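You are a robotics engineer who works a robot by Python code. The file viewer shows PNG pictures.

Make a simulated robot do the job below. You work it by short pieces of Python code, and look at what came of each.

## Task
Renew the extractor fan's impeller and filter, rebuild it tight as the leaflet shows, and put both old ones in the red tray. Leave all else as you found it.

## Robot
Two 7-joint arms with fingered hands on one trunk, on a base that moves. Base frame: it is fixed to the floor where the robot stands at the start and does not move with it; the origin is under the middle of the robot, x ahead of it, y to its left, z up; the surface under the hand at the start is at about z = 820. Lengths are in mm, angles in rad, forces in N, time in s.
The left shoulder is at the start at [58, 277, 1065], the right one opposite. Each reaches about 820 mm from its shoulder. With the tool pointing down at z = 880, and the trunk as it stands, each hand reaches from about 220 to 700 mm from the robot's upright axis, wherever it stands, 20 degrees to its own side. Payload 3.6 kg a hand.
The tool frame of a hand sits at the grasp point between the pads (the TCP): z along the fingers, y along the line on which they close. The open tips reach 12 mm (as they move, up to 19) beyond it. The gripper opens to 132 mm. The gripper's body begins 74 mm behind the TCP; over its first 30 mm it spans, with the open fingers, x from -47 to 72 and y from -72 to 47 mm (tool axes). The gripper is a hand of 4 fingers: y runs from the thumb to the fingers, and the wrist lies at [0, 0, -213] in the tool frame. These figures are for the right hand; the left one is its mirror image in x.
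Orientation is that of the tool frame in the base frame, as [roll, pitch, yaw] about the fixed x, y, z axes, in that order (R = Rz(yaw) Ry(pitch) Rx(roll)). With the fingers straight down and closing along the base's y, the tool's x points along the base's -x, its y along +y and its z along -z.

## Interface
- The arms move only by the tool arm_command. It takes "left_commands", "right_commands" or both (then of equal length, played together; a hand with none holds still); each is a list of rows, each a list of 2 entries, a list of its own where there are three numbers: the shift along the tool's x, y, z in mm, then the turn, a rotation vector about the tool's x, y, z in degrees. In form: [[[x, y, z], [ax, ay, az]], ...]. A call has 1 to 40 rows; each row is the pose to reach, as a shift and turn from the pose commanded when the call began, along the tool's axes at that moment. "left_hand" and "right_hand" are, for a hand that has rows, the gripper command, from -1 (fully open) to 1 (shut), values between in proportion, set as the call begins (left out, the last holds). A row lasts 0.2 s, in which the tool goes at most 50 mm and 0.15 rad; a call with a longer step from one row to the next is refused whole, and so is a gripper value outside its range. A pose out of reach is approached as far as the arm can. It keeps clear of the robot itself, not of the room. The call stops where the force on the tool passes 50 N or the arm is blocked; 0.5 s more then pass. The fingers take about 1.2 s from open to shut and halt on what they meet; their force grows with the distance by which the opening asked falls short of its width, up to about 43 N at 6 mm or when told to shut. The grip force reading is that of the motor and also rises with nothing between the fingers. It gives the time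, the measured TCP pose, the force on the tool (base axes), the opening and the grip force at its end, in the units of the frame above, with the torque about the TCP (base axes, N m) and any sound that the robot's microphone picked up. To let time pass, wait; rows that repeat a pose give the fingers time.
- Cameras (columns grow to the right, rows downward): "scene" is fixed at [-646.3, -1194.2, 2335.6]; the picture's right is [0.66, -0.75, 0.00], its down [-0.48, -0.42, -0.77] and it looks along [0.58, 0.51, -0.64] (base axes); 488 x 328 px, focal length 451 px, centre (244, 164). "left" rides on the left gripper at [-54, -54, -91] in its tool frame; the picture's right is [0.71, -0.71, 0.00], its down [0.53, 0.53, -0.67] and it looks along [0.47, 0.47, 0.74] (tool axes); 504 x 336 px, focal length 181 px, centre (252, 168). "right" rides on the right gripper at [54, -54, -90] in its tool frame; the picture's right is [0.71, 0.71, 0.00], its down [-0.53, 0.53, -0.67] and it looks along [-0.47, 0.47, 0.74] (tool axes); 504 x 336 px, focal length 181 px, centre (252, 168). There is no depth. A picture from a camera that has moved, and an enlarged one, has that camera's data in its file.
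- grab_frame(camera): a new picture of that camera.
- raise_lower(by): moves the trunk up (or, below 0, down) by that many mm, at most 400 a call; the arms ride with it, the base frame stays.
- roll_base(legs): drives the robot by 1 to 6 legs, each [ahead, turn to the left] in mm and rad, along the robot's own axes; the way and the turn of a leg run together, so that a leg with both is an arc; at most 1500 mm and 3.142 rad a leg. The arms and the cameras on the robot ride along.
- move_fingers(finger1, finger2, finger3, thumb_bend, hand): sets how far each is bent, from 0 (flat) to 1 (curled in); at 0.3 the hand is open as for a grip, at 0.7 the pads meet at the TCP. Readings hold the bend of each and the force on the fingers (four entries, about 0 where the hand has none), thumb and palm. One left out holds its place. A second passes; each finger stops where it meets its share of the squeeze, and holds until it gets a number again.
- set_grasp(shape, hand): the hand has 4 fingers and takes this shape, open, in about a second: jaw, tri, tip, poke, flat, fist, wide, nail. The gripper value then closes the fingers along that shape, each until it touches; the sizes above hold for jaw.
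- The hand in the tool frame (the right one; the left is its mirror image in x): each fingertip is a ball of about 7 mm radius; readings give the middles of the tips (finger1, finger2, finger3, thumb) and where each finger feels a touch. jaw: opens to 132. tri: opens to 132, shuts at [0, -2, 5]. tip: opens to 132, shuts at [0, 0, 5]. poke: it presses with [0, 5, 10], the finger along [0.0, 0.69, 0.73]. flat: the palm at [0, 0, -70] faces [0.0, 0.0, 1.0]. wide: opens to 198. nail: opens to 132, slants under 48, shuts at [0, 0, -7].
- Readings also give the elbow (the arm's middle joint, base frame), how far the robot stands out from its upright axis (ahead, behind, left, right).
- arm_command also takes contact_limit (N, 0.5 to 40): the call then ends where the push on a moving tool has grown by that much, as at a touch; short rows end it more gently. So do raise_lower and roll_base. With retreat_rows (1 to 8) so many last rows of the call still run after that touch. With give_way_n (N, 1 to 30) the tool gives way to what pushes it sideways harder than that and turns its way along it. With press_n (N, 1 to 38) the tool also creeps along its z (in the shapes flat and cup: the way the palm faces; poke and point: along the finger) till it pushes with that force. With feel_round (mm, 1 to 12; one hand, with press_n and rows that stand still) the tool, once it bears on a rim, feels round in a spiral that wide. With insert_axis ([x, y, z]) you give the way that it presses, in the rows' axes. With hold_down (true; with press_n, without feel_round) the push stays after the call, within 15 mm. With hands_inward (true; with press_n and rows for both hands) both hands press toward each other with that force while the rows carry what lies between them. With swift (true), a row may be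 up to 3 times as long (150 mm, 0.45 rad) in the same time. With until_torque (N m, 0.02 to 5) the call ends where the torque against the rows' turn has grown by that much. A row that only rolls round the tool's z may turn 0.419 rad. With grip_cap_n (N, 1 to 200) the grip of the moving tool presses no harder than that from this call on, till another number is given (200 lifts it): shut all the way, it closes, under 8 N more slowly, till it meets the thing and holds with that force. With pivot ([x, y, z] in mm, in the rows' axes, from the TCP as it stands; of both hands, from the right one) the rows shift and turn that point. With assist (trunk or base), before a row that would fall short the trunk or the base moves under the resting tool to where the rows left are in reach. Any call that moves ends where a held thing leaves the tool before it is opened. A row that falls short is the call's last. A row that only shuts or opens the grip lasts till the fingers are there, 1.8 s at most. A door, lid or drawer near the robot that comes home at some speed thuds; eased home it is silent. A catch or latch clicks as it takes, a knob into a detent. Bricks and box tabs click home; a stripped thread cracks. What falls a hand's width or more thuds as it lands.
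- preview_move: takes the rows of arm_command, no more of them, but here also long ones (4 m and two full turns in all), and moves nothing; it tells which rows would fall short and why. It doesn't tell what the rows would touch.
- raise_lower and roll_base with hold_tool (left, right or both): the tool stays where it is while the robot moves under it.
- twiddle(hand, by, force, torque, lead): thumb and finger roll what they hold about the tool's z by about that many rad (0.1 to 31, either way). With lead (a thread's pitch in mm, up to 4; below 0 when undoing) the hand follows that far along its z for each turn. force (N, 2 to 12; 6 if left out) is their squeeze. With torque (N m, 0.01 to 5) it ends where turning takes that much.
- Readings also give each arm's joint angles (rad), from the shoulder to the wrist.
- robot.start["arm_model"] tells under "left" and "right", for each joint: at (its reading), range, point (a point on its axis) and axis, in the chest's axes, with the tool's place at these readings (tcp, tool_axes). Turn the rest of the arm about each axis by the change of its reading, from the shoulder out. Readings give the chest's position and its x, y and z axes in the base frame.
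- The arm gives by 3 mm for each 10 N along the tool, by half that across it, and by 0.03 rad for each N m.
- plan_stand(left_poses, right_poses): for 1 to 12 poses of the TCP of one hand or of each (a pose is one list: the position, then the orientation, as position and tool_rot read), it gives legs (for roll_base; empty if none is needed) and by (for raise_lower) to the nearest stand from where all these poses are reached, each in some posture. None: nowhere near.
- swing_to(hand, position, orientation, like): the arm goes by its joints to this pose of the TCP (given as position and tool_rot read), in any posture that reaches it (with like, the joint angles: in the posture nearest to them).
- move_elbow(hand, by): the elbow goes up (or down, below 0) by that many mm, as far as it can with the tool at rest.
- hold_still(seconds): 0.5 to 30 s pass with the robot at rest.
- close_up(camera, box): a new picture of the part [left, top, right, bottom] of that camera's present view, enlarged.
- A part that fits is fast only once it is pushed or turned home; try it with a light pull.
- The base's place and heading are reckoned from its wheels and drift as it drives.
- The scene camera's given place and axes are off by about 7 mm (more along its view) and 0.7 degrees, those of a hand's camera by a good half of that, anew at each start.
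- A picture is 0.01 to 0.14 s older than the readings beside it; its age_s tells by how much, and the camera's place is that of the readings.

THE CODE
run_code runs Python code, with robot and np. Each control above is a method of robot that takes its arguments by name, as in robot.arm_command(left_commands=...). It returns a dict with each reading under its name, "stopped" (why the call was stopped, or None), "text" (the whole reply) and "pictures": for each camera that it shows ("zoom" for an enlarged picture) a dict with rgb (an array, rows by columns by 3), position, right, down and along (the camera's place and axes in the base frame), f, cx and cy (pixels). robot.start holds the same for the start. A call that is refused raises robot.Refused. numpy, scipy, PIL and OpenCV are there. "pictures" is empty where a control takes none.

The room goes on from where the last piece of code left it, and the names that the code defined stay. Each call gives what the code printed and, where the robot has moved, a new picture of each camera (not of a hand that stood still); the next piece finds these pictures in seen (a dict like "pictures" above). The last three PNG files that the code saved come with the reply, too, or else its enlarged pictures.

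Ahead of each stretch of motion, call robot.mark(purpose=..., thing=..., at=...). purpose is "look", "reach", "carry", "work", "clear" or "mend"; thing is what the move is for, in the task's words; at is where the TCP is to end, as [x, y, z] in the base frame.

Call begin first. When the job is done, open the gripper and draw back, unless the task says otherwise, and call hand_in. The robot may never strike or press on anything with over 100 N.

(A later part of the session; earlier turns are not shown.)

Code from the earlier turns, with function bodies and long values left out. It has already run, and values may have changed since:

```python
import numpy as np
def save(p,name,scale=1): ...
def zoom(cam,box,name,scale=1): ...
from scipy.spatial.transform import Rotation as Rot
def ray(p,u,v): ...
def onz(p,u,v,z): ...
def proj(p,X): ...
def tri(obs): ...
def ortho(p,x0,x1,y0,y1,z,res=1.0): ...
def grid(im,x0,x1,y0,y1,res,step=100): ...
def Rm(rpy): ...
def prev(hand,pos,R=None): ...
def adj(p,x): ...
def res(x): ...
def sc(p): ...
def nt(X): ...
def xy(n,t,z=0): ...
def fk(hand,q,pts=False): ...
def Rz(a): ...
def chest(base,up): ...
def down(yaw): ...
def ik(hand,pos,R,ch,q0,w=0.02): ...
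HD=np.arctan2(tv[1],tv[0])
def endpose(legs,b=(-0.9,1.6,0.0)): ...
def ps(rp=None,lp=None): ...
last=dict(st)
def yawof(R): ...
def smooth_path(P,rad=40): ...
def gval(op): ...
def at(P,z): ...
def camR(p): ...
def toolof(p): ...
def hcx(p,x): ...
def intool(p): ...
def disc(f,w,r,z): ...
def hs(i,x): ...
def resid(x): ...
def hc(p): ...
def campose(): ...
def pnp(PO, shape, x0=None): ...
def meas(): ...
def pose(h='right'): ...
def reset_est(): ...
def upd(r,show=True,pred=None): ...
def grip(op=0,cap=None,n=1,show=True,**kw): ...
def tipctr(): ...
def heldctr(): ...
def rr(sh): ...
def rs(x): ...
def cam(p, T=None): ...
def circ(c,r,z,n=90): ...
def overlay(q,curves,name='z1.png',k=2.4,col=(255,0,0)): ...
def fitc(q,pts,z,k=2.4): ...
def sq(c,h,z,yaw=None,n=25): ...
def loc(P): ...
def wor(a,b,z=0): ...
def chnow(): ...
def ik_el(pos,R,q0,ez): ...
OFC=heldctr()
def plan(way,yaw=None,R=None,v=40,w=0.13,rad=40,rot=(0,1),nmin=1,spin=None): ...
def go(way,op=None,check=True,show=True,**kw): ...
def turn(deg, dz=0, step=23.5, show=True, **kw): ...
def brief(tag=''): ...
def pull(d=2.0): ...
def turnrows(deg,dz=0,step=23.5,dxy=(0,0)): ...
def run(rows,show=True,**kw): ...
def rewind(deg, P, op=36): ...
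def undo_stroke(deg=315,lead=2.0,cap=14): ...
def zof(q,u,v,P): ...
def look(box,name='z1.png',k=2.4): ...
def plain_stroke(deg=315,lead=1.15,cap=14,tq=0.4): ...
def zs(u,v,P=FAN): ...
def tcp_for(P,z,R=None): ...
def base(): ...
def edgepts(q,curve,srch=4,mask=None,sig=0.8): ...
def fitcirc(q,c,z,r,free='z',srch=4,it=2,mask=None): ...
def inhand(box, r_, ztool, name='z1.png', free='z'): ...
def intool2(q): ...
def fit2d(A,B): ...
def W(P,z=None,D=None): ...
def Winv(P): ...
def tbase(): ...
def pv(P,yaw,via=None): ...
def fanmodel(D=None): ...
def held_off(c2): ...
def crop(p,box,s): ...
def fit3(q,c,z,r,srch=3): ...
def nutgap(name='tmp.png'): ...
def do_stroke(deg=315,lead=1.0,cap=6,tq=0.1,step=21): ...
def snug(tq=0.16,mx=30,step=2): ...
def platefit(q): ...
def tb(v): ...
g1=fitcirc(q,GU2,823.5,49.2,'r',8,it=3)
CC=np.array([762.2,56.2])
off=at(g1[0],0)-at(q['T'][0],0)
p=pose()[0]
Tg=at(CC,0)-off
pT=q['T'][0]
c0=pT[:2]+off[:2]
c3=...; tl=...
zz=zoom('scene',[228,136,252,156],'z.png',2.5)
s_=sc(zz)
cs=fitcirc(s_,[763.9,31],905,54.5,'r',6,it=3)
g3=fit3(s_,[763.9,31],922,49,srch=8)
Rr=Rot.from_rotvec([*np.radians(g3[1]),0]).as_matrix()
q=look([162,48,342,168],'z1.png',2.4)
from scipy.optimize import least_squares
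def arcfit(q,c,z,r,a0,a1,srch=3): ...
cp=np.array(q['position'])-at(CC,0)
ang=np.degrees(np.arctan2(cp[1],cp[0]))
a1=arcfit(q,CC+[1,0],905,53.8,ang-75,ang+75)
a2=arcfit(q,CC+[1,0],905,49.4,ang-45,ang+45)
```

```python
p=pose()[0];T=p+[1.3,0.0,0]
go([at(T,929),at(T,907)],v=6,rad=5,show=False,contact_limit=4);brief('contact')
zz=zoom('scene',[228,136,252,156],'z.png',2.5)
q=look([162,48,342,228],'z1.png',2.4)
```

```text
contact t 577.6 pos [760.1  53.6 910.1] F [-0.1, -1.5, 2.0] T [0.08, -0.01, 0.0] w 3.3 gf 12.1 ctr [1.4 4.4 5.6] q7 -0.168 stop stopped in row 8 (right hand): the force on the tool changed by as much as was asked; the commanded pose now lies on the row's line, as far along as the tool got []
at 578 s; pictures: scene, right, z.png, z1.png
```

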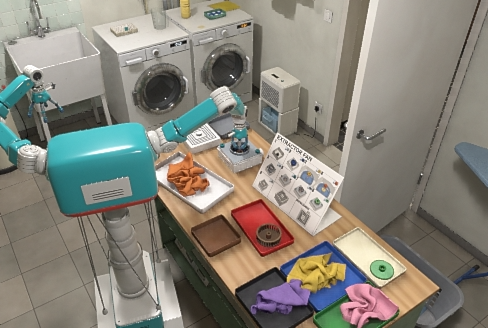

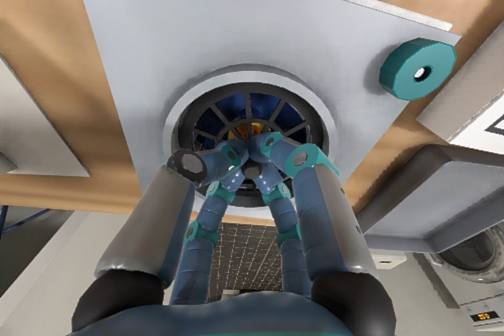

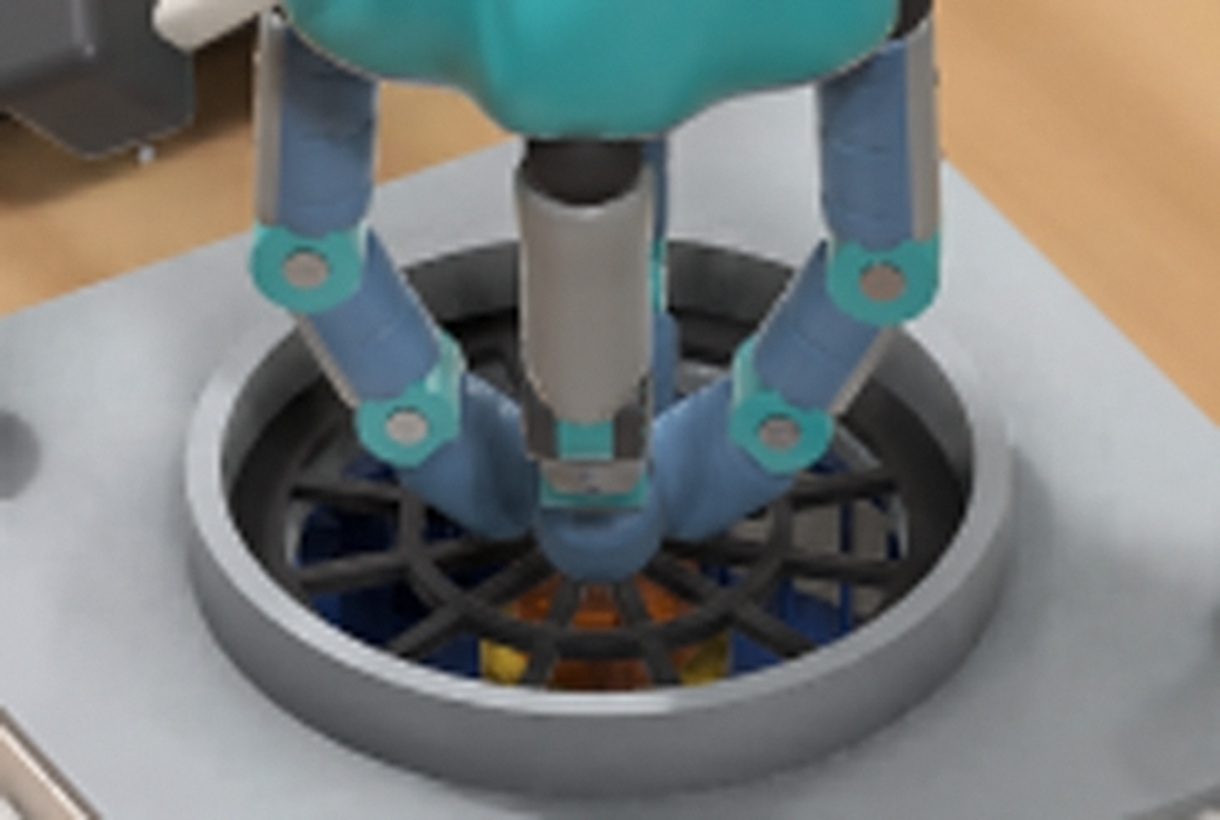

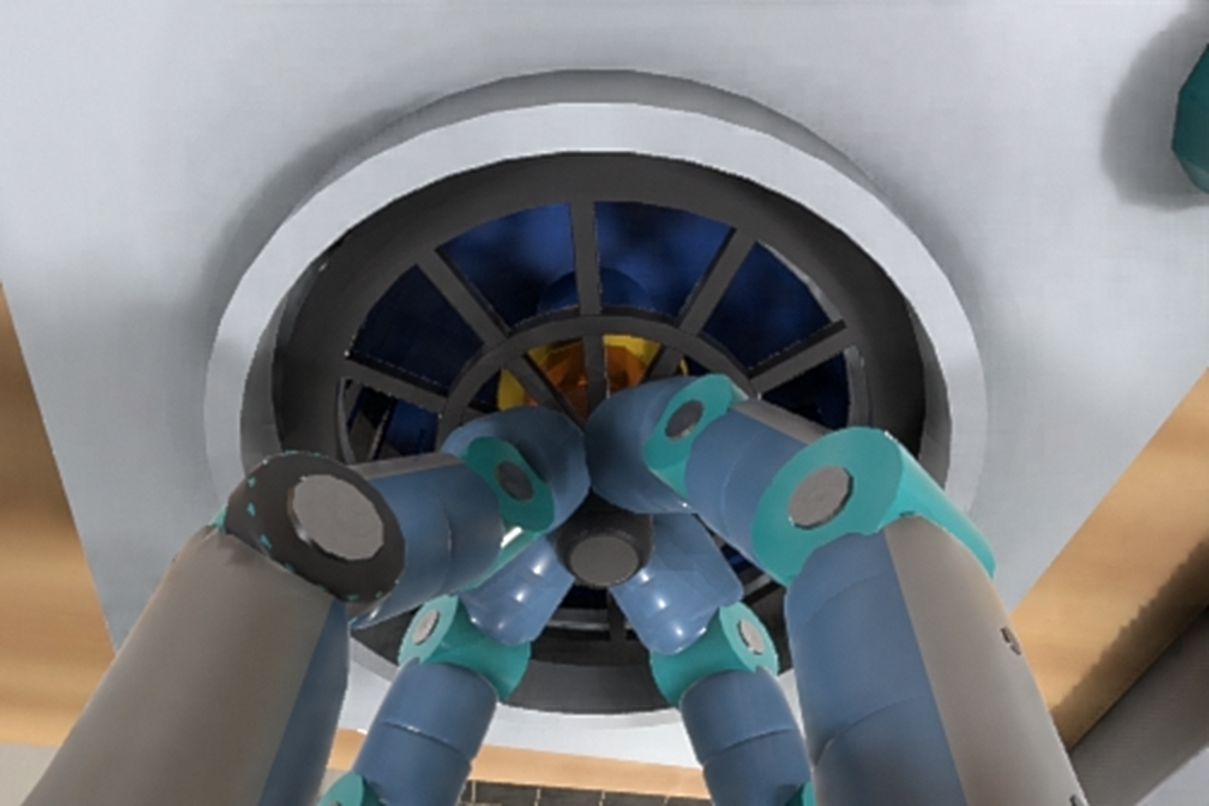

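```python
p=pose()[0]
robot.mark(purpose='clear',thing='guard',at=at(p,945).round(1).tolist())
run([[[0,0,-0.5],[0,0,0]]]*3,show=False,right_hand=gval(48));brief('released')
OF=W(OFC);print(OF,nt(OFC))
robot.mark(purpose='reach',thing='old filter',at=at(OF,839).round(1).tolist())
p=pose()[0]
go([at(p,955),at(OF,940),at(OF,872)],yaw=165,rot=(0.1,0.95),show=False);brief()
q=look([162,48,342,228],'z1.png',2.4)
overlay(q,[circ(OF,48,825),circ(OF,14,839)],'z1.png',2.4)
zz=zoom('scene',[215,132,269,168],'z.png',2.5)
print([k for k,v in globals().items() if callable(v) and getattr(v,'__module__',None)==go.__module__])
```

```text
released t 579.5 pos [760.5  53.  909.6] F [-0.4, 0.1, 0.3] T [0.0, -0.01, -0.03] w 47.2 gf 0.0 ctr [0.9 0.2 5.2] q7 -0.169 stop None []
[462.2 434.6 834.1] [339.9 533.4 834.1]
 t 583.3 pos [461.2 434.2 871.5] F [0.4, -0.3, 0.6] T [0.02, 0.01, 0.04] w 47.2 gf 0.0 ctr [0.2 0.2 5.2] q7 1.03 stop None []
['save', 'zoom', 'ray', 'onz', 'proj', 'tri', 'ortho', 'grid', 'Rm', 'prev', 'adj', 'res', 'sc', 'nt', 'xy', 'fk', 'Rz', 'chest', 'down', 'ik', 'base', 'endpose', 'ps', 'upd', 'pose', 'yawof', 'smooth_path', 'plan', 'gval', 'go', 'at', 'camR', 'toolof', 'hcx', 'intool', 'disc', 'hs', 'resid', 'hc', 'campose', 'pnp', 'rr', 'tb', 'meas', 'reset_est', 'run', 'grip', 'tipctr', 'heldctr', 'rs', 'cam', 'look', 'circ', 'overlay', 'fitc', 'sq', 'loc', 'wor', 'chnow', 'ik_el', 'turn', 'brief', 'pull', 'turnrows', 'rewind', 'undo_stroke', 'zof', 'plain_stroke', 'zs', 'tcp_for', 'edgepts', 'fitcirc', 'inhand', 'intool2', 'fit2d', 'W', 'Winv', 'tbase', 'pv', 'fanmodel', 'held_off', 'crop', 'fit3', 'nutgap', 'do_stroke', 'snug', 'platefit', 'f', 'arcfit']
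at 583 s; pictures: scene, right, z1.png, z.png
```

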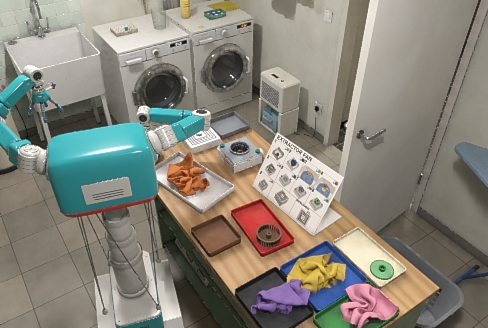

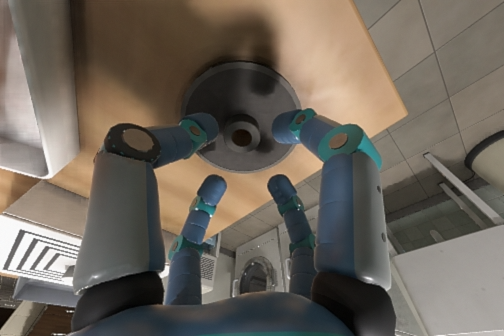

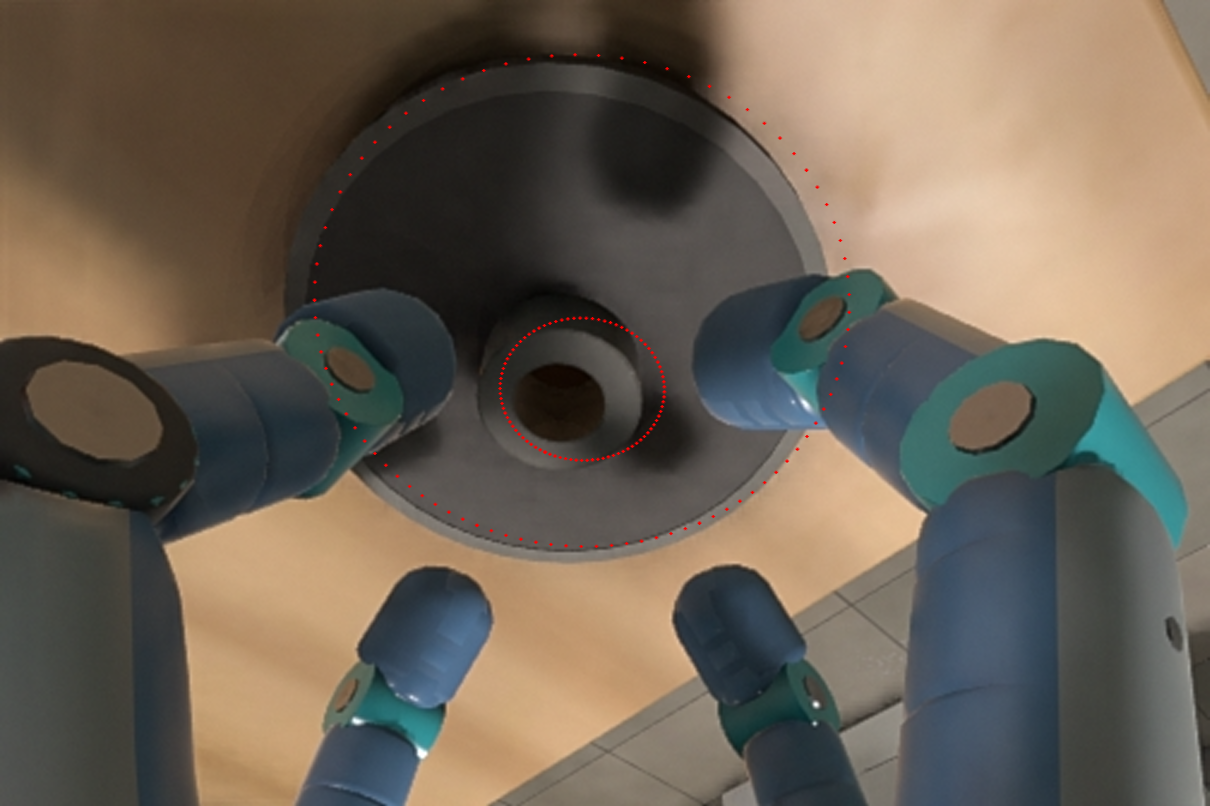

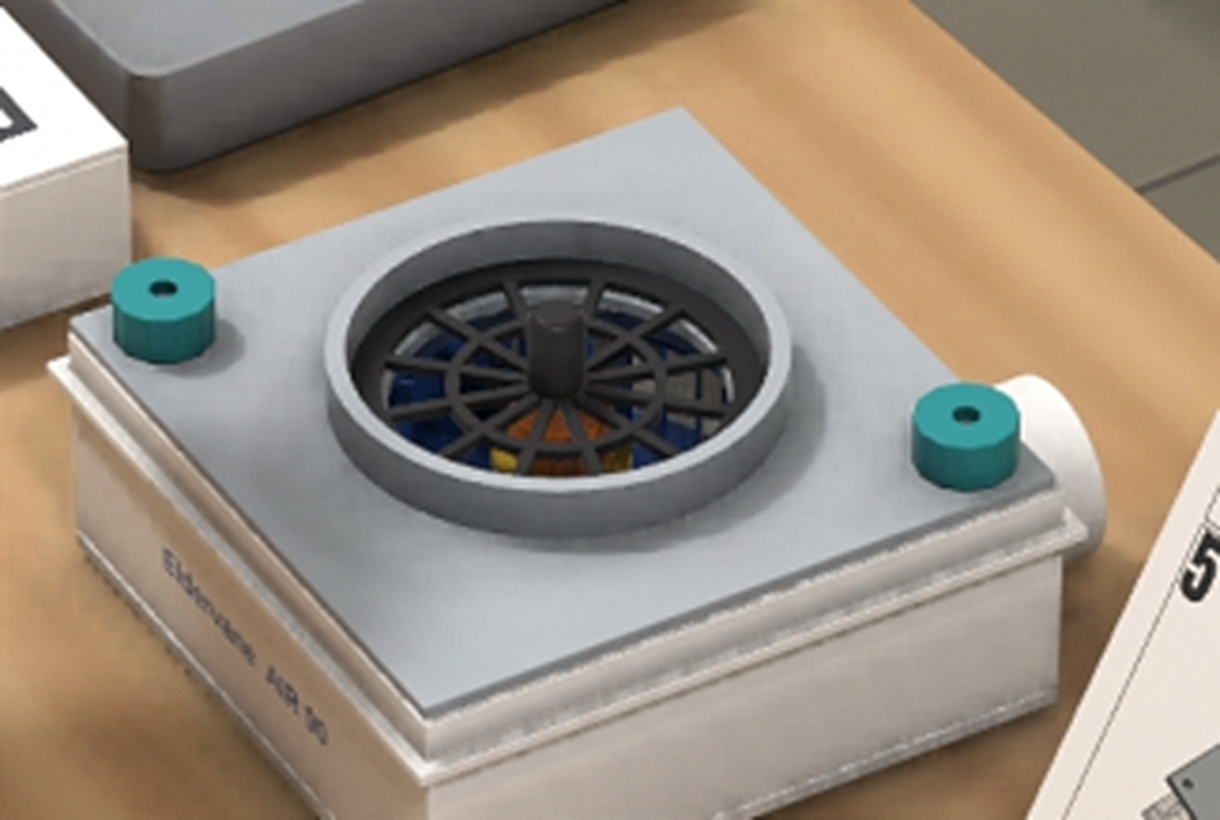

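```python
o1=onz(q,560/2.4,403/2.4,839);print(o1,fitcirc(q,o1,839,14,'r',3),fitcirc(q,o1,826,48.5,'r',4))
print(tbase(),last['right_joint angles'])
print([ (j['range']) for j in robot.start['arm_model']['right']['joints']] if 'joints' in robot.start['arm_model']['right'] else robot.start['arm_model']['right'])
z=zoom('scene',[220,190,420,324],'z.png',2.5);s_=sc(z)
```

```text
[465.7 432.2 839. ] (array([465.9, 432.3]), 839, np.float64(14.08), 110, 0.15) (array([464.4, 431.7]), 826, np.float64(48.11), 79, 0.2)
[ 26.4 242.8  74.6] [0.937, 0.988, -0.96, 2.173, 1.311, -1.665, 1.03]
{'at': [1.78024, 0.78889, -0.85521, 1.72299, 1.92545, -2.01079, -0.12235], 'range': [[-1.15192, 2.96706], [-0.40143, 2.56563], [-2.56563, 2.56563], [0.03491, 2.51327], [-2.86234, 2.86234], [-2.00713, 2.00713], [-3.00197, 3.00197]], 'point': [[18.8, -214.6, 1.4], [38.4, -275.5, 24.7], [119.2, -312.4, 54.1], [313.9, -373.8, 137.2], [346.7, -298.6, 188.3], [361.7, -122.8, 273.2], [366.1, -122.8, 218.4]], 'axis': [[-0.0003, -0.9553, 0.2955], [0.2089, -0.289, -0.9342], [0.8632, -0.3944, 0.3151], [-0.4592, -0.3541, 0.8147], [0.0765, 0.898, 0.4334], [0.9894, -0.1221, 0.0784], [0.079, 0.0, -0.9969]], 'slides': [False, False, False, False, False, False, False], 'tcp': [378.5, -122.8, 61.0], 'tool_axes': [[-0.9969, 0.0001, -0.079], [0.0001, 1.0, 0.0], [0.079, 0.0, -0.9969]]}
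at 583 s; pictures: z.png
```

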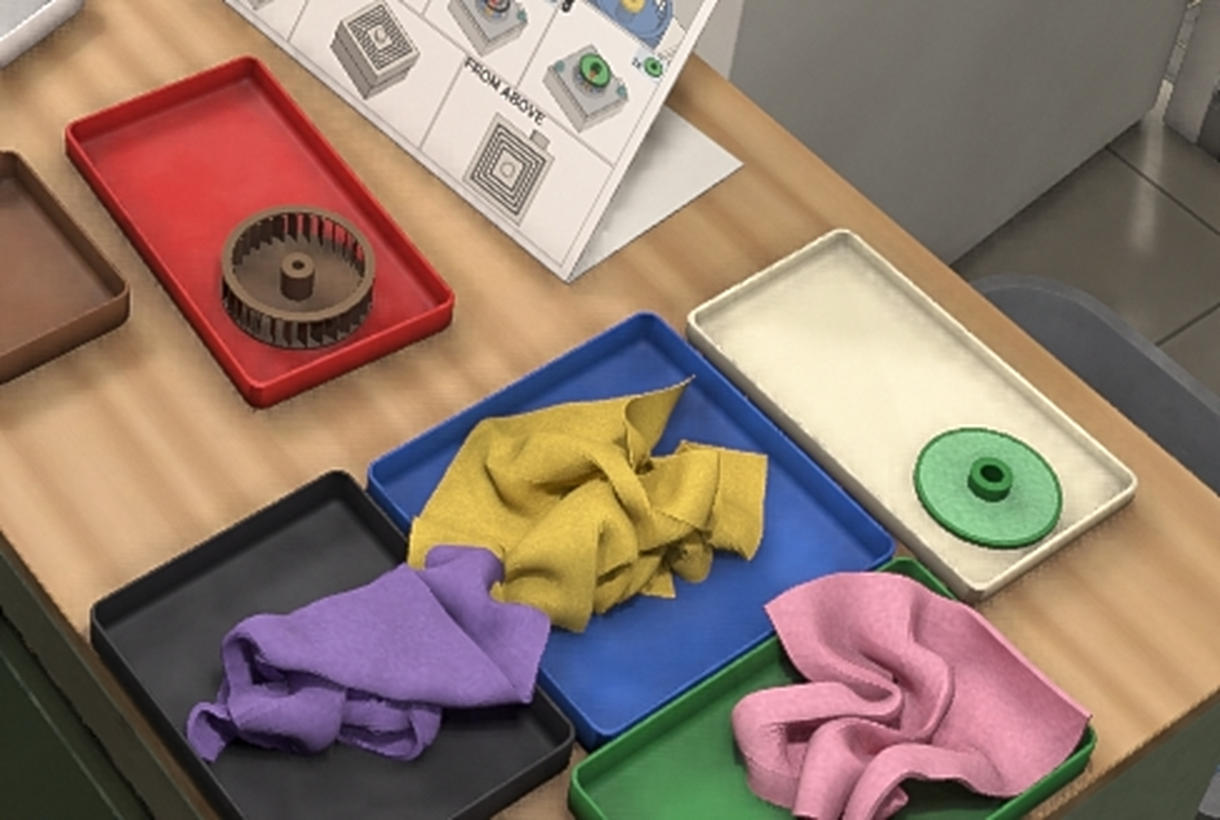

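```python
for nm,(u,v),z_ in [('r1',(66,130),843),('r2',(250,57),843),('r3',(455,293),843),('r4',(258,395),843),('imp',(298,263),857),('filt',(990,473),845)]:
    print(nm,nt(onz(s_,u/2.5,v/2.5,z_)))
# stand after the planned drive, in true table frame
def tstand(legs):
    n_,t_,th=tbase();P=xy(n_,t_);h=np.radians(th-90)+HD
    x,y,h=endpose(legs,(P[0],P[1],h));return np.array([x,y,h])
def showstand(b): print(nt(np.array([b[0],b[1],0]))[:2].round(),round(np.degrees(b[2]-HD)+90,1))
Rc,pc=chnow();bx=np.array(last['robot x, y, heading'])
Rrel=Rz(-bx[2])@Rc;prel=Rz(-bx[2])@(pc-[bx[0],bx[1],0])
def chat(b): return Rz(b[2])@Rrel, np.array([b[0],b[1],0])+Rz(b[2])@prel
q0=np.array([0.57,2.1,-1.4,1.7,2.2,-0.8,-0.4])
for back in (785,820,850,885):
    b=tstand([[-150,0.27],[-back,0]]);showstand(b)
    for nm,P,yw in [('red',xy(545,-165,845),150),('red',xy(545,-165,960),150),('new',xy(828,-673,845),150),('new',xy(828,-673,940),150)]:
        qq,e1,e2,el=ik('right',P,down(np.radians(yw)),chat(b),q0)
        print('   ',nm,np.round(qq,2).tolist(),round(e1,1),round(e2,3),nt(el).round())
```

```text
r1 [472.  -70.6 843. ]
r2 [633.5 -82.2 843. ]
r3 [ 617.3 -358.6  843. ]
r4 [ 447.7 -356.5  843. ]
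imp [ 532.9 -284.3  857. ]
filt [ 816.1 -678.8  845. ]
[   8. -690.] 90.1
    red [1.24, 1.19, -1.53, 1.01, 1.83, -1.22, 0.26] 0.0 0.0 [ 522. -439. 1149.]
    red [1.41, 1.3, -1.46, 1.08, 1.81, -1.46, 0.29] 0.0 0.0 [ 530. -453. 1199.]
    new [1.17, 2.03, -2.57, 1.13, 2.86, -0.8, -1.21] 7.0 0.034 [ 587. -683. 1237.]
    new [0.81, 2.18, -2.05, 1.12, 2.74, -1.03, -1.16] 0.0 0.0 [ 569. -706. 1277.]
[   8. -725.] 90.1
    red [1.28, 1.02, -1.58, 0.69, 1.9, -1.27, 0.12] 0.0 0.0 [ 484. -438. 1134.]
    red [1.46, 1.14, -1.54, 0.79, 1.86, -1.47, 0.17] 0.0 0.0 [ 496. -450. 1193.]
    new [1.21, 1.97, -2.57, 1.09, 2.86, -0.83, -1.16] 3.3 0.017 [ 590. -701. 1230.]
    new [0.7, 2.15, -1.9, 1.12, 2.71, -1.04, -1.07] 0.0 0.0 [ 572. -728. 1276.]
[   8. -755.] 90.1
    red [1.29, 0.77, -1.56, 0.19, 1.94, -1.35, -0.11] 3.9 0.02 [ 419. -430. 1105.]
    red [1.49, 0.84, -1.62, 0.2, 1.94, -1.55, -0.11] 0.1 0.0 [ 421. -427. 1167.]
    new [0.88, 1.92, -2.21, 1.06, 2.86, -0.86, -1.1] 0.9 0.006 [ 593. -716. 1223.]
    new [0.64, 2.12, -1.77, 1.11, 2.66, -1.06, -0.99] 0.0 0.0 [ 575. -747. 1272.]
[   8. -790.] 90.1
    red [1.3, 0.74, -1.55, 0.19, 1.91, -1.28, -0.08] 19.1 0.098 [ 412. -462. 1106.]
    red [1.49, 0.81, -1.56, 0.19, 1.87, -1.48, -0.08] 15.0 0.079 [ 414. -458. 1166.]
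    new [0.34, 1.89, -1.56, 1.03, 2.75, -0.91, -0.97] 0.0 0.0 [ 596. -747. 1214.]
    new [0.6, 2.07, -1.64, 1.08, 2.59, -1.09, -0.9] 0.0 0.0 [ 579. -771. 1264.]
at 583 s; pictures: none, as the robot has not moved
```

```python
OF2=np.array([465.7,432.2])
go([tcp_for(OF2,839.3)],v=15,show=False,contact_limit=5);brief('down')
grip(0,cap=15,n=3,show=False);brief('grip')
if 20<last['right_grip_width']<30:
    robot.mark(purpose='carry',thing='old filter',at=W(xy(548,-160,846)).round(1).tolist())
    p=pose()[0];CP=W(xy(658,504,995))
    go([at(p,950),CP],show=False,rad=60);brief()
    print(last['right_joint angles'],nt(Winv(np.array(last['right_elbow'],float))))
    q=look([162,48,342,228],'z1.png',2.4)
    b=tstand([[-150,0.26],[-675,0]]);showstand(b)
    rel=Rz(-last['robot x, y, heading'][2])@(pose()[0]-at(last['robot x, y, heading'],0));print(rel,nt(at(b,0)+Rz(b[2])@rel))
```

```text
down t 585.0 pos [465.5 432.  839. ] F [0.3, -0.7, -0.2] T [-0.03, -0.01, 0.01] w 47.2 gf 0.1 ctr [0.2 0.2 5.2] q7 0.993 stop None []
grip t 586.7 pos [467.2 431.8 838.9] F [-0.9, -0.2, 0.8] T [-0.03, 0.01, -0.03] w 19.0 gf 11.1 ctr [1.2 1.6 5.2] q7 0.995 stop None []
at 587 s; pictures: scene, right
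```

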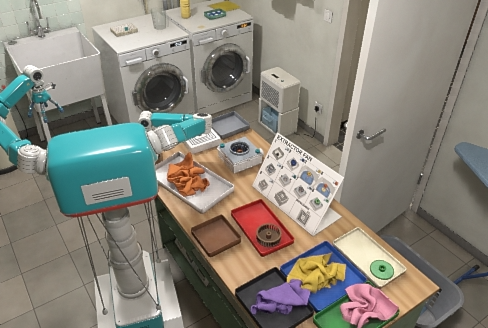

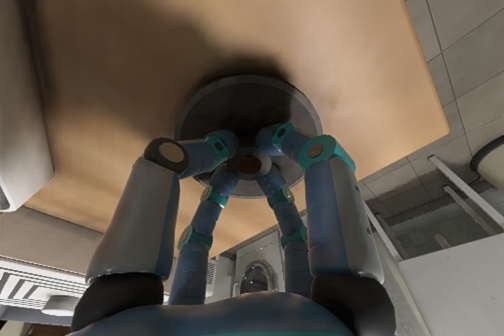

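```python
for k in ['right_finger forces','right_fingertips','right_touch','right_bend']: print(k,last[k])
z3=zoom('right',[202,118,302,218],'z1.png',2.4)
```

```text
right_finger forces [9.4, 10.3, 8.5, 0.1, 12.8, 0.0]
right_fingertips [[18.9, 0.5, 4.9], [-0.6, 19.3, 5.2], [-16.4, -0.8, 4.6], [0.2, -16.1, 6.0]]
right_touch [[14.8, 1.3, 4.9], [-1.7, 14.7, 6.0], [-12.5, -1.1, 4.9], [-0.4, -12.0, 6.2]]
right_bend [0.63, 0.63, 0.65, 0.65]
at 587 s; pictures: z1.png
```

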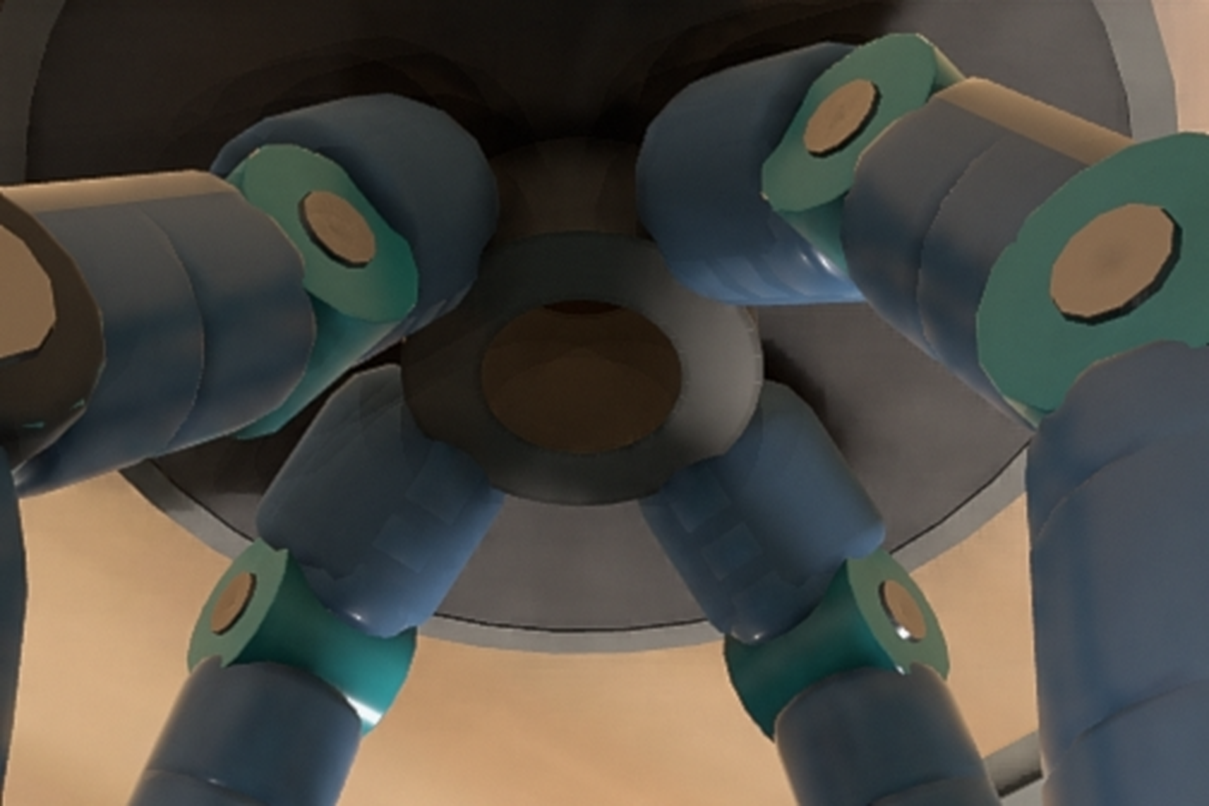

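```python
robot.mark(purpose='carry',thing='old filter',at=W(xy(548,-160,846)).round(1).tolist())
p=pose()[0];CP=W(xy(658,504,995))
go([at(p,960),CP],show=False,rad=60);brief()
print(last['right_joint angles'],nt(Winv(np.array(last['right_elbow'],float))))
b=tstand([[-150,0.26],[-675,0]]);showstand(b)
rel=Rz(-last['robot x, y, heading'][2])@(pose()[0]-at(last['robot x, y, heading'],0));print(rel,nt(at(b,0)+Rz(b[2])@rel))
print(last['stands out'])
```

```text
t 589.8 pos [763.6 327.9 995.9] F [0.2, -0.3, -0.5] T [-0.03, -0.02, 0.01] w 19.4 gf 13.4 ctr [1.2 1.2 5.1] q7 -0.024 stop None []
[0.836, 1.587, -0.67, 1.585, 1.67, -1.66, -0.024] [ 621.8  219.3 1179.3]
[   0. -580.] 89.5
[ 419.6 -539.8  995.2] [ 543.6 -165.2  995.2]
[562.0, 254.0, 514.0, 637.0]
at 590 s; pictures: scene, right
```

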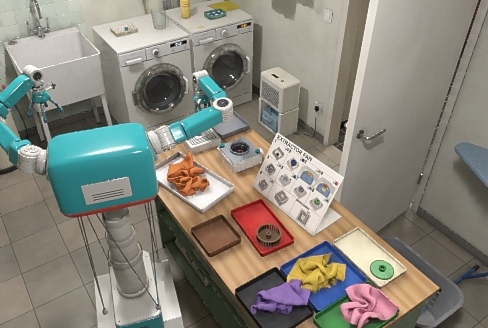

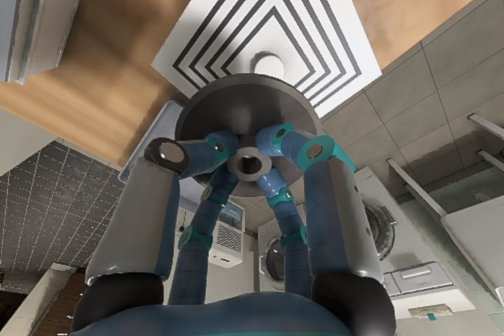

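```python
r=upd(robot.roll_base(legs=[[-150,0.26],[-675,0]]));brief()
print(tbase(),nt(Winv(pose()[0])))
q=look([102,18,402,268],'z1.png',2.4)
overlay(q,[np.array([W(xy(*a,843)) for a in [(472,-70.6),(633.5,-82.2),(617.3,-358.6),(447.7,-356.5)]]),circ(W(xy(533,-284)),45,857)],'z1.png',2.4)
```

```text
t 595.1 contact_force: [-1.3, 0.0, -0.8] | torque: [-0.01, 0.0, -0.02] | grip_width: 19.1 | grip_force: 14.7 | finger forces: [14.0, 14.9, 13.3, 0.0, 15.5, 0.0] | fingertips: [[18.8, 0.6, 5.6], [-0.6, 18.1, 4.6], [-16.0, 0.9, 3.7], [-0.6, -15.7, 5.5]] | touch: [[13.8, 0.0, 4.7], [0.1, 14.5, 5.7], [-11.8, -0.1, 4.9], [0.1, -11.3, 5.0]] | joint angles: [0.834, 1.587, -0.668, 1.581, 1.672, -1.66, -0.031] | robot x, y, heading: [-146.5, -557.4, 1.316]
   meas [ 480.  -283.1  996. ] est [ 480.  -283.1  996. ] nt [ 539.9 -138.2  996. ] tilt [-3.   0.6] yaw -179.6 elbow nt [ 583. -425. 1184.]
 t 595.1 pos [ 480.  -283.1  996. ] F [-1.3, 0.0, -0.8] T [-0.01, 0.0, -0.02] w 19.1 gf 14.7 ctr [1.4 1.2 4.8] q7 -0.031 stop None []
[  -1.3 -579.4   89.9] [ 536.7 -157.1  996. ]
at 595 s; pictures: scene, right, left, z1.png
```

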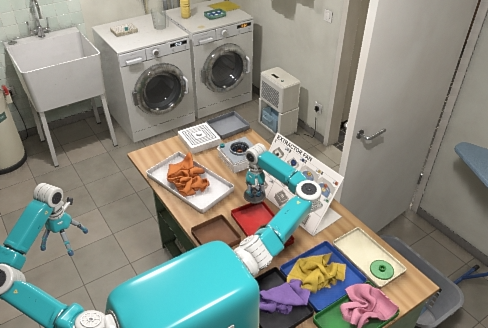

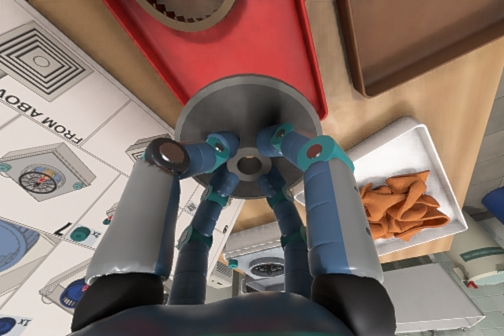

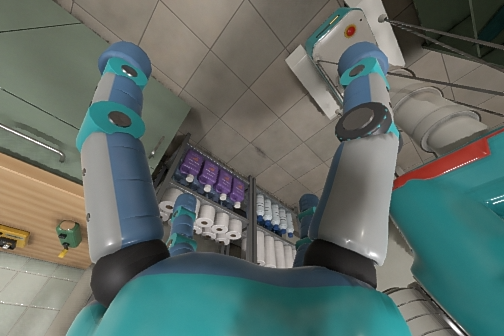

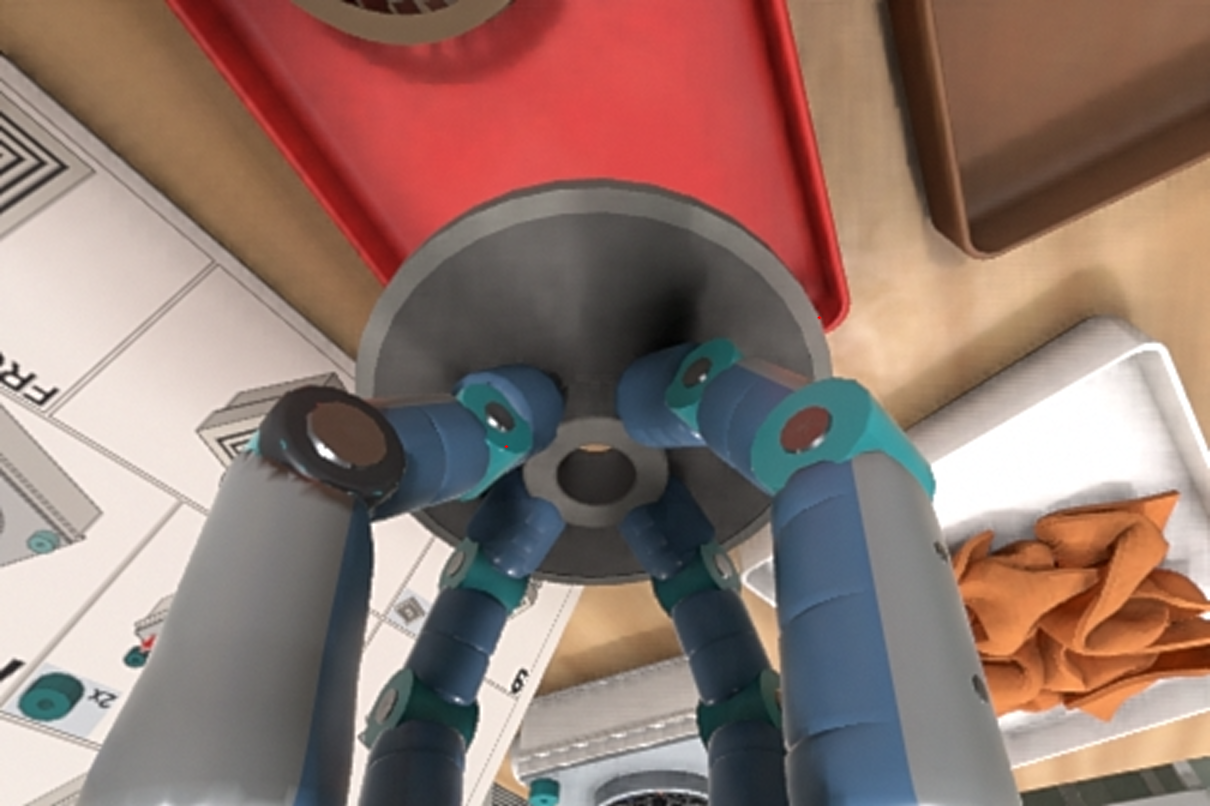

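```python
def ntw(P): return nt(Winv(P)).round(1)
for nm,(u,v),z_ in [('corner',(843,328),843),('near edge',(785,20),843),('near edge',(830,220),843),('far edge',(150,10),843),('far edge',(385,285),843),('imp rim',(410,44),864)]:
    print(nm,ntw(onz(q,u/2.4,v/2.4,z_)))
qa=cam(seen['right'])
L=robot.close_up(camera='left',box=[130,60,400,290])['pictures']['zoom'];save(L,'z.png',2.4)
sz=zoom('right',[0,0,504,336],'z1.png',2.4)
```

```text
corner [464.3 -60.4 843. ]
near edge [ 452.  -177.6  843. ]
near edge [ 456.5 -109.   843. ]
far edge [ 625.8 -281.4  843. ]
far edge [ 625.9 -177.6  843. ]
imp rim [ 555.  -232.3  864. ]
at 595 s; pictures: z.png, z1.png
```

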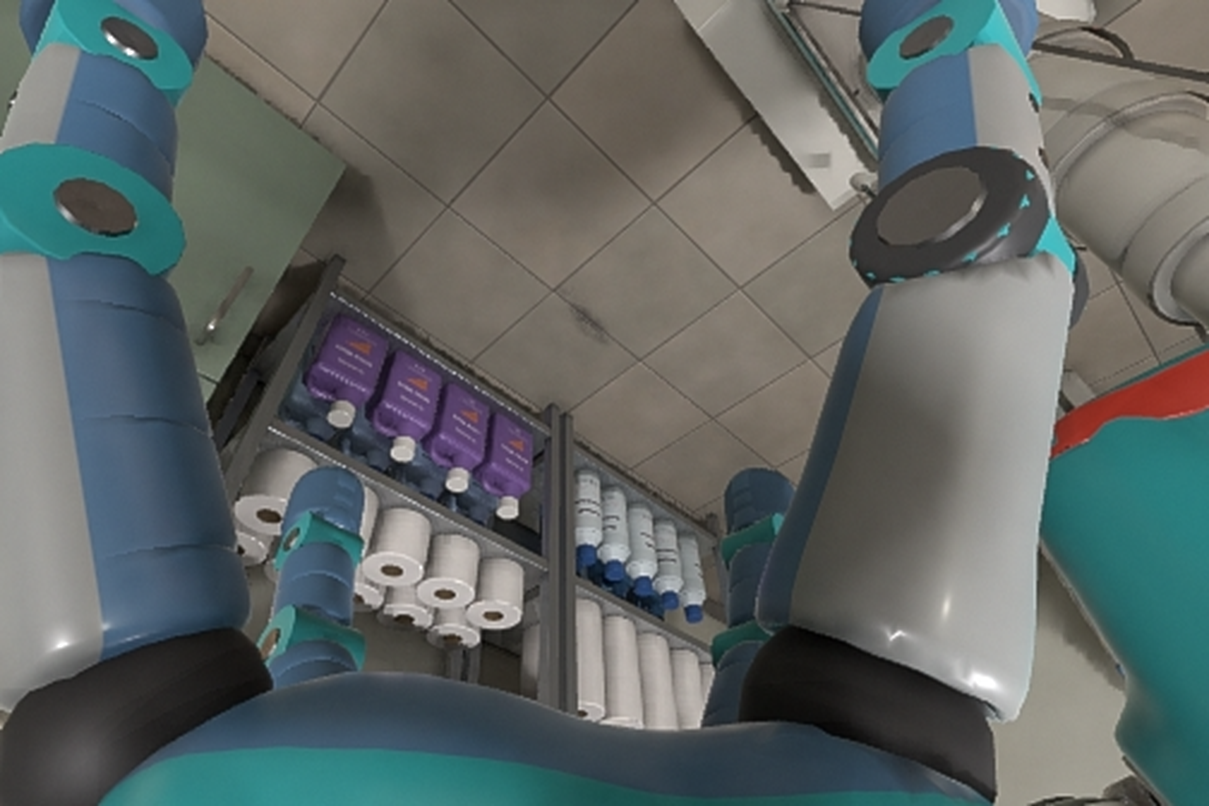

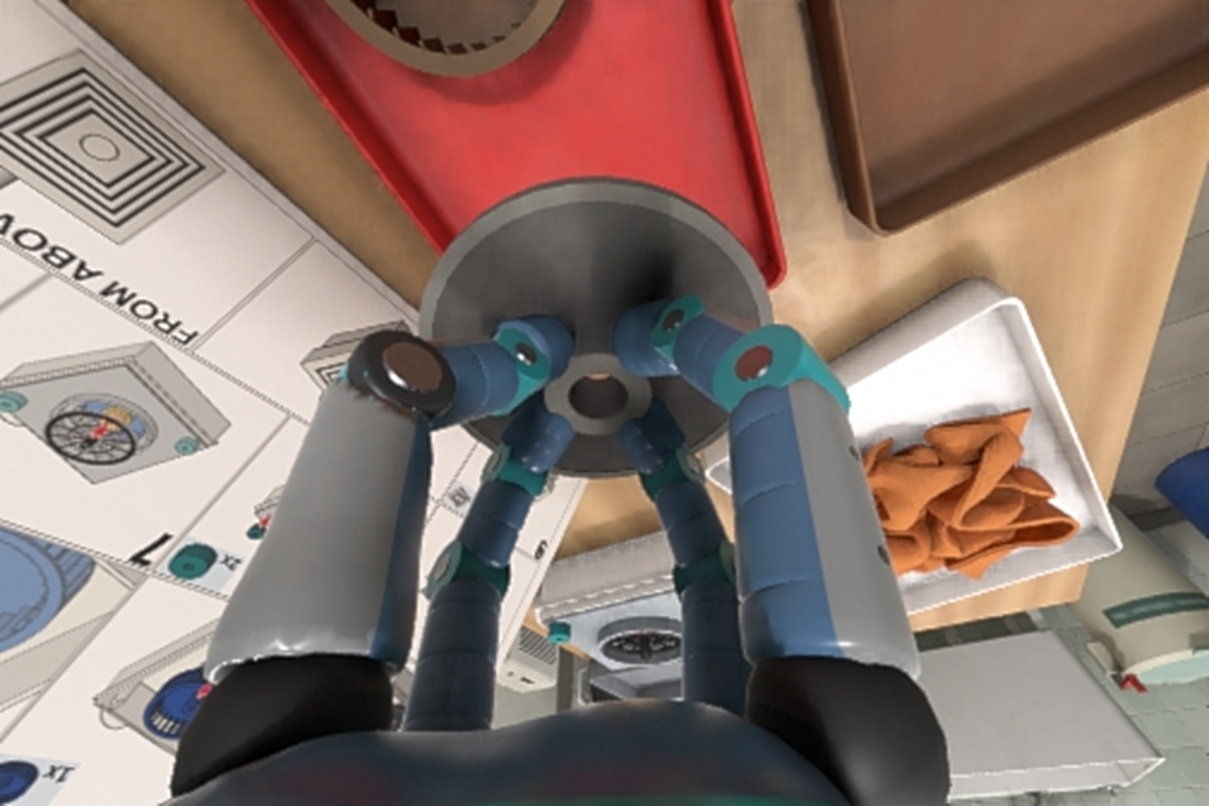

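```python
for (u,v) in [(340,260),(555,410),(715,520),(345,165),(850,205)]: print(ntw(onz(L,u/2.4,v/2.4,0)))
T=W(xy(541,-152,846))
robot.mark(purpose='carry',thing='old filter',at=T.round(1).tolist())
go([at(T,900),at(T,858)],show=False);brief()
go([at(T,838)],v=6,show=False,contact_limit=3);brief('contact')
q=look([102,18,402,268],'z1.png',2.4)
```

```text
[-1041.8  -221.8     0. ]
[-1039.7  -879.      0. ]
[-1032.2 -1590.2     0. ]
[-848.1 -112.8    0. ]
[-192.6 -892.1    0. ]
 t 596.8 pos [ 484.8 -278.8  857.3] F [0.6, 0.1, 0.4] T [0.01, 0.01, 0.0] w 19.2 gf 14.9 ctr [1.6 1.2 5.3] q7 -0.051 stop None []
contact t 598.5 pos [ 484.2 -279.7  843.7] F [-0.4, 0.2, 1.2] T [0.04, -0.05, 0.03] w 19.7 gf 15.0 ctr [1.6 1.2 5.3] q7 -0.052 stop stopped in row 6 (right hand): the force on the tool changed by as much as was asked; the commanded pose now lies on the row's line, as far along as the tool got []
at 598 s; pictures: scene, right, z1.png
```

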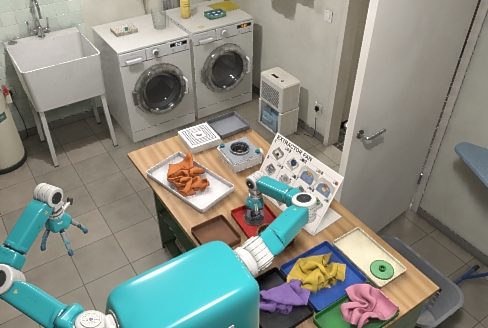

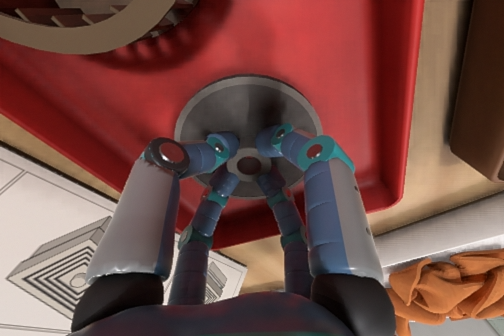

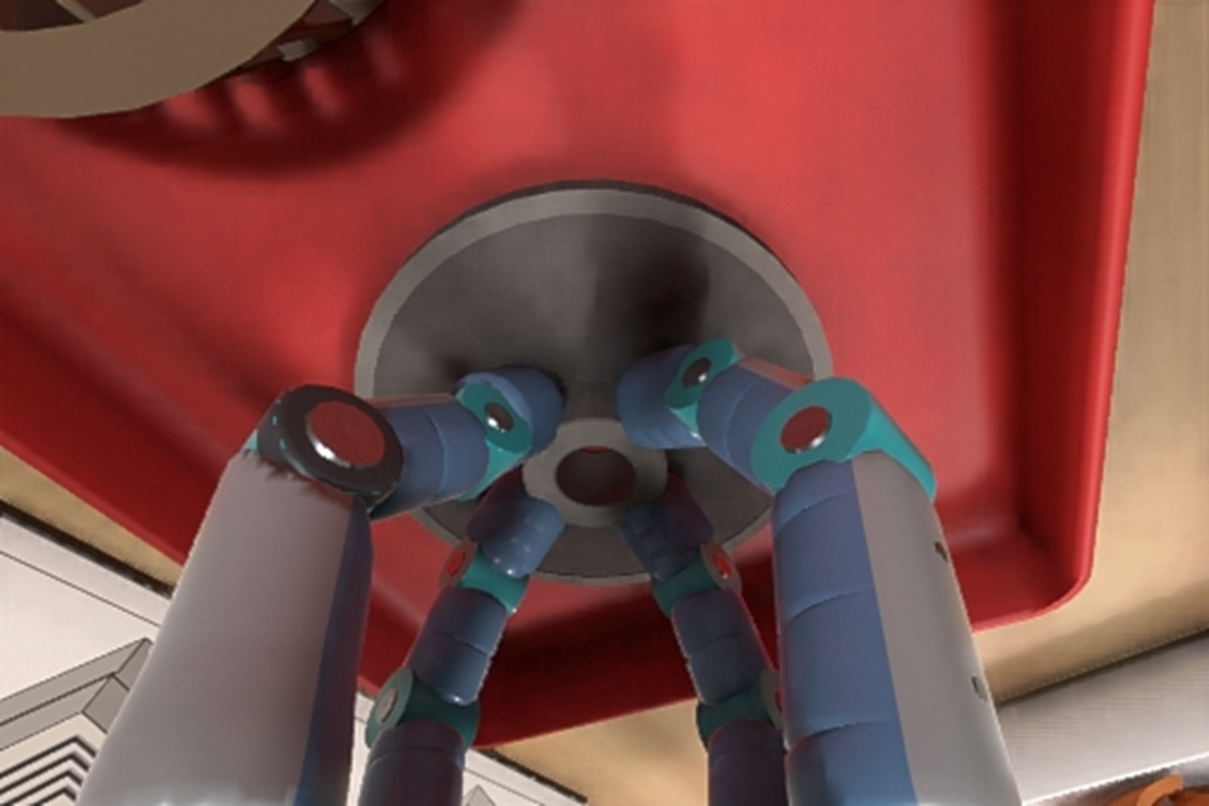

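```python
p=pose()[0]
robot.mark(purpose='clear',thing='old filter',at=at(p,955).round(1).tolist())
run([[[0,0,-0.5],[0,0,0]]]*3,show=False,right_hand=gval(52));brief('released')
go([at(p,958)],show=False);brief('up')
q=look([0,0,504,336],'z.png',2.4)
b=tstand([[-240,0]]);showstand(b)
qn=np.array(last['right_joint angles'])
for P,yw in [(xy(600,-500,950),190),(xy(824,-676,940),200),(xy(824,-676,845),200)]:
    qn,e1,e2,el=ik('right',P,down(np.radians(yw)),chat(b),qn);print(np.round(qn,2).tolist(),round(e1,1),nt(el).round())
NF=W(xy(824,-676,845))
robot.mark(purpose='reach',thing='new filter',at=NF.round(1).tolist())
r=upd(robot.roll_base(legs=[[-240,0]]));print(tbase(),ntw(pose()[0]))
```

```text
released t 600.2 pos [ 484.2 -279.7  843.6] F [-0.2, -0.2, 0.3] T [0.01, 0.0, 0.0] w 52.0 gf 0.2 ctr [-0.1  0.7  5.1] q7 -0.052 stop None []
up t 601.5 pos [ 484.7 -277.1  958.4] F [-1.1, 0.2, 0.0] T [0.03, 0.0, -0.02] w 52.0 gf 0.0 ctr [-0.1  0.7  5.1] q7 -0.044 stop None []
[  -2. -819.] 89.9
[0.6, 1.98, -0.91, 1.76, 1.92, -1.21, -0.46] 0.0 [ 573. -773. 1256.]
[0.45, 2.01, -1.43, 1.0, 2.56, -1.14, -1.73] 0.0 [ 575. -786. 1250.]
[0.37, 1.83, -1.47, 0.94, 2.64, -0.98, -1.77] 0.0 [ 588. -769. 1198.]
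t 603.7 contact_force: [-0.7, -0.3, 0.6] | torque: [0.03, -0.02, -0.02] | grip_width: 52.0 | grip_force: 0.2 | finger forces: [0.0, 0.0, 0.0, 0.0, 0.0, 0.1] | fingertips: [[32.0, -0.6, 4.9], [0.5, 33.7, 5.2], [-32.1, -0.2, 4.5], [0.4, -32.3, 5.8]] | joint angles: [0.763, 1.539, -0.661, 1.562, 1.621, -1.599, -0.044] | robot x, y, heading: [-209.5, -787.5, 1.32]
   meas [ 423.5 -506.6  957.9] est [ 423.5 -506.6  957.9] nt [ 547.9 -368.6  957.9] tilt [-2.   1.6] yaw -179.3 elbow nt [ 595. -658. 1163.]
[  -4.8 -817.9   90.1] [ 537.8 -387.6  957.9]
at 604 s; pictures: scene, right, left, z.png
```

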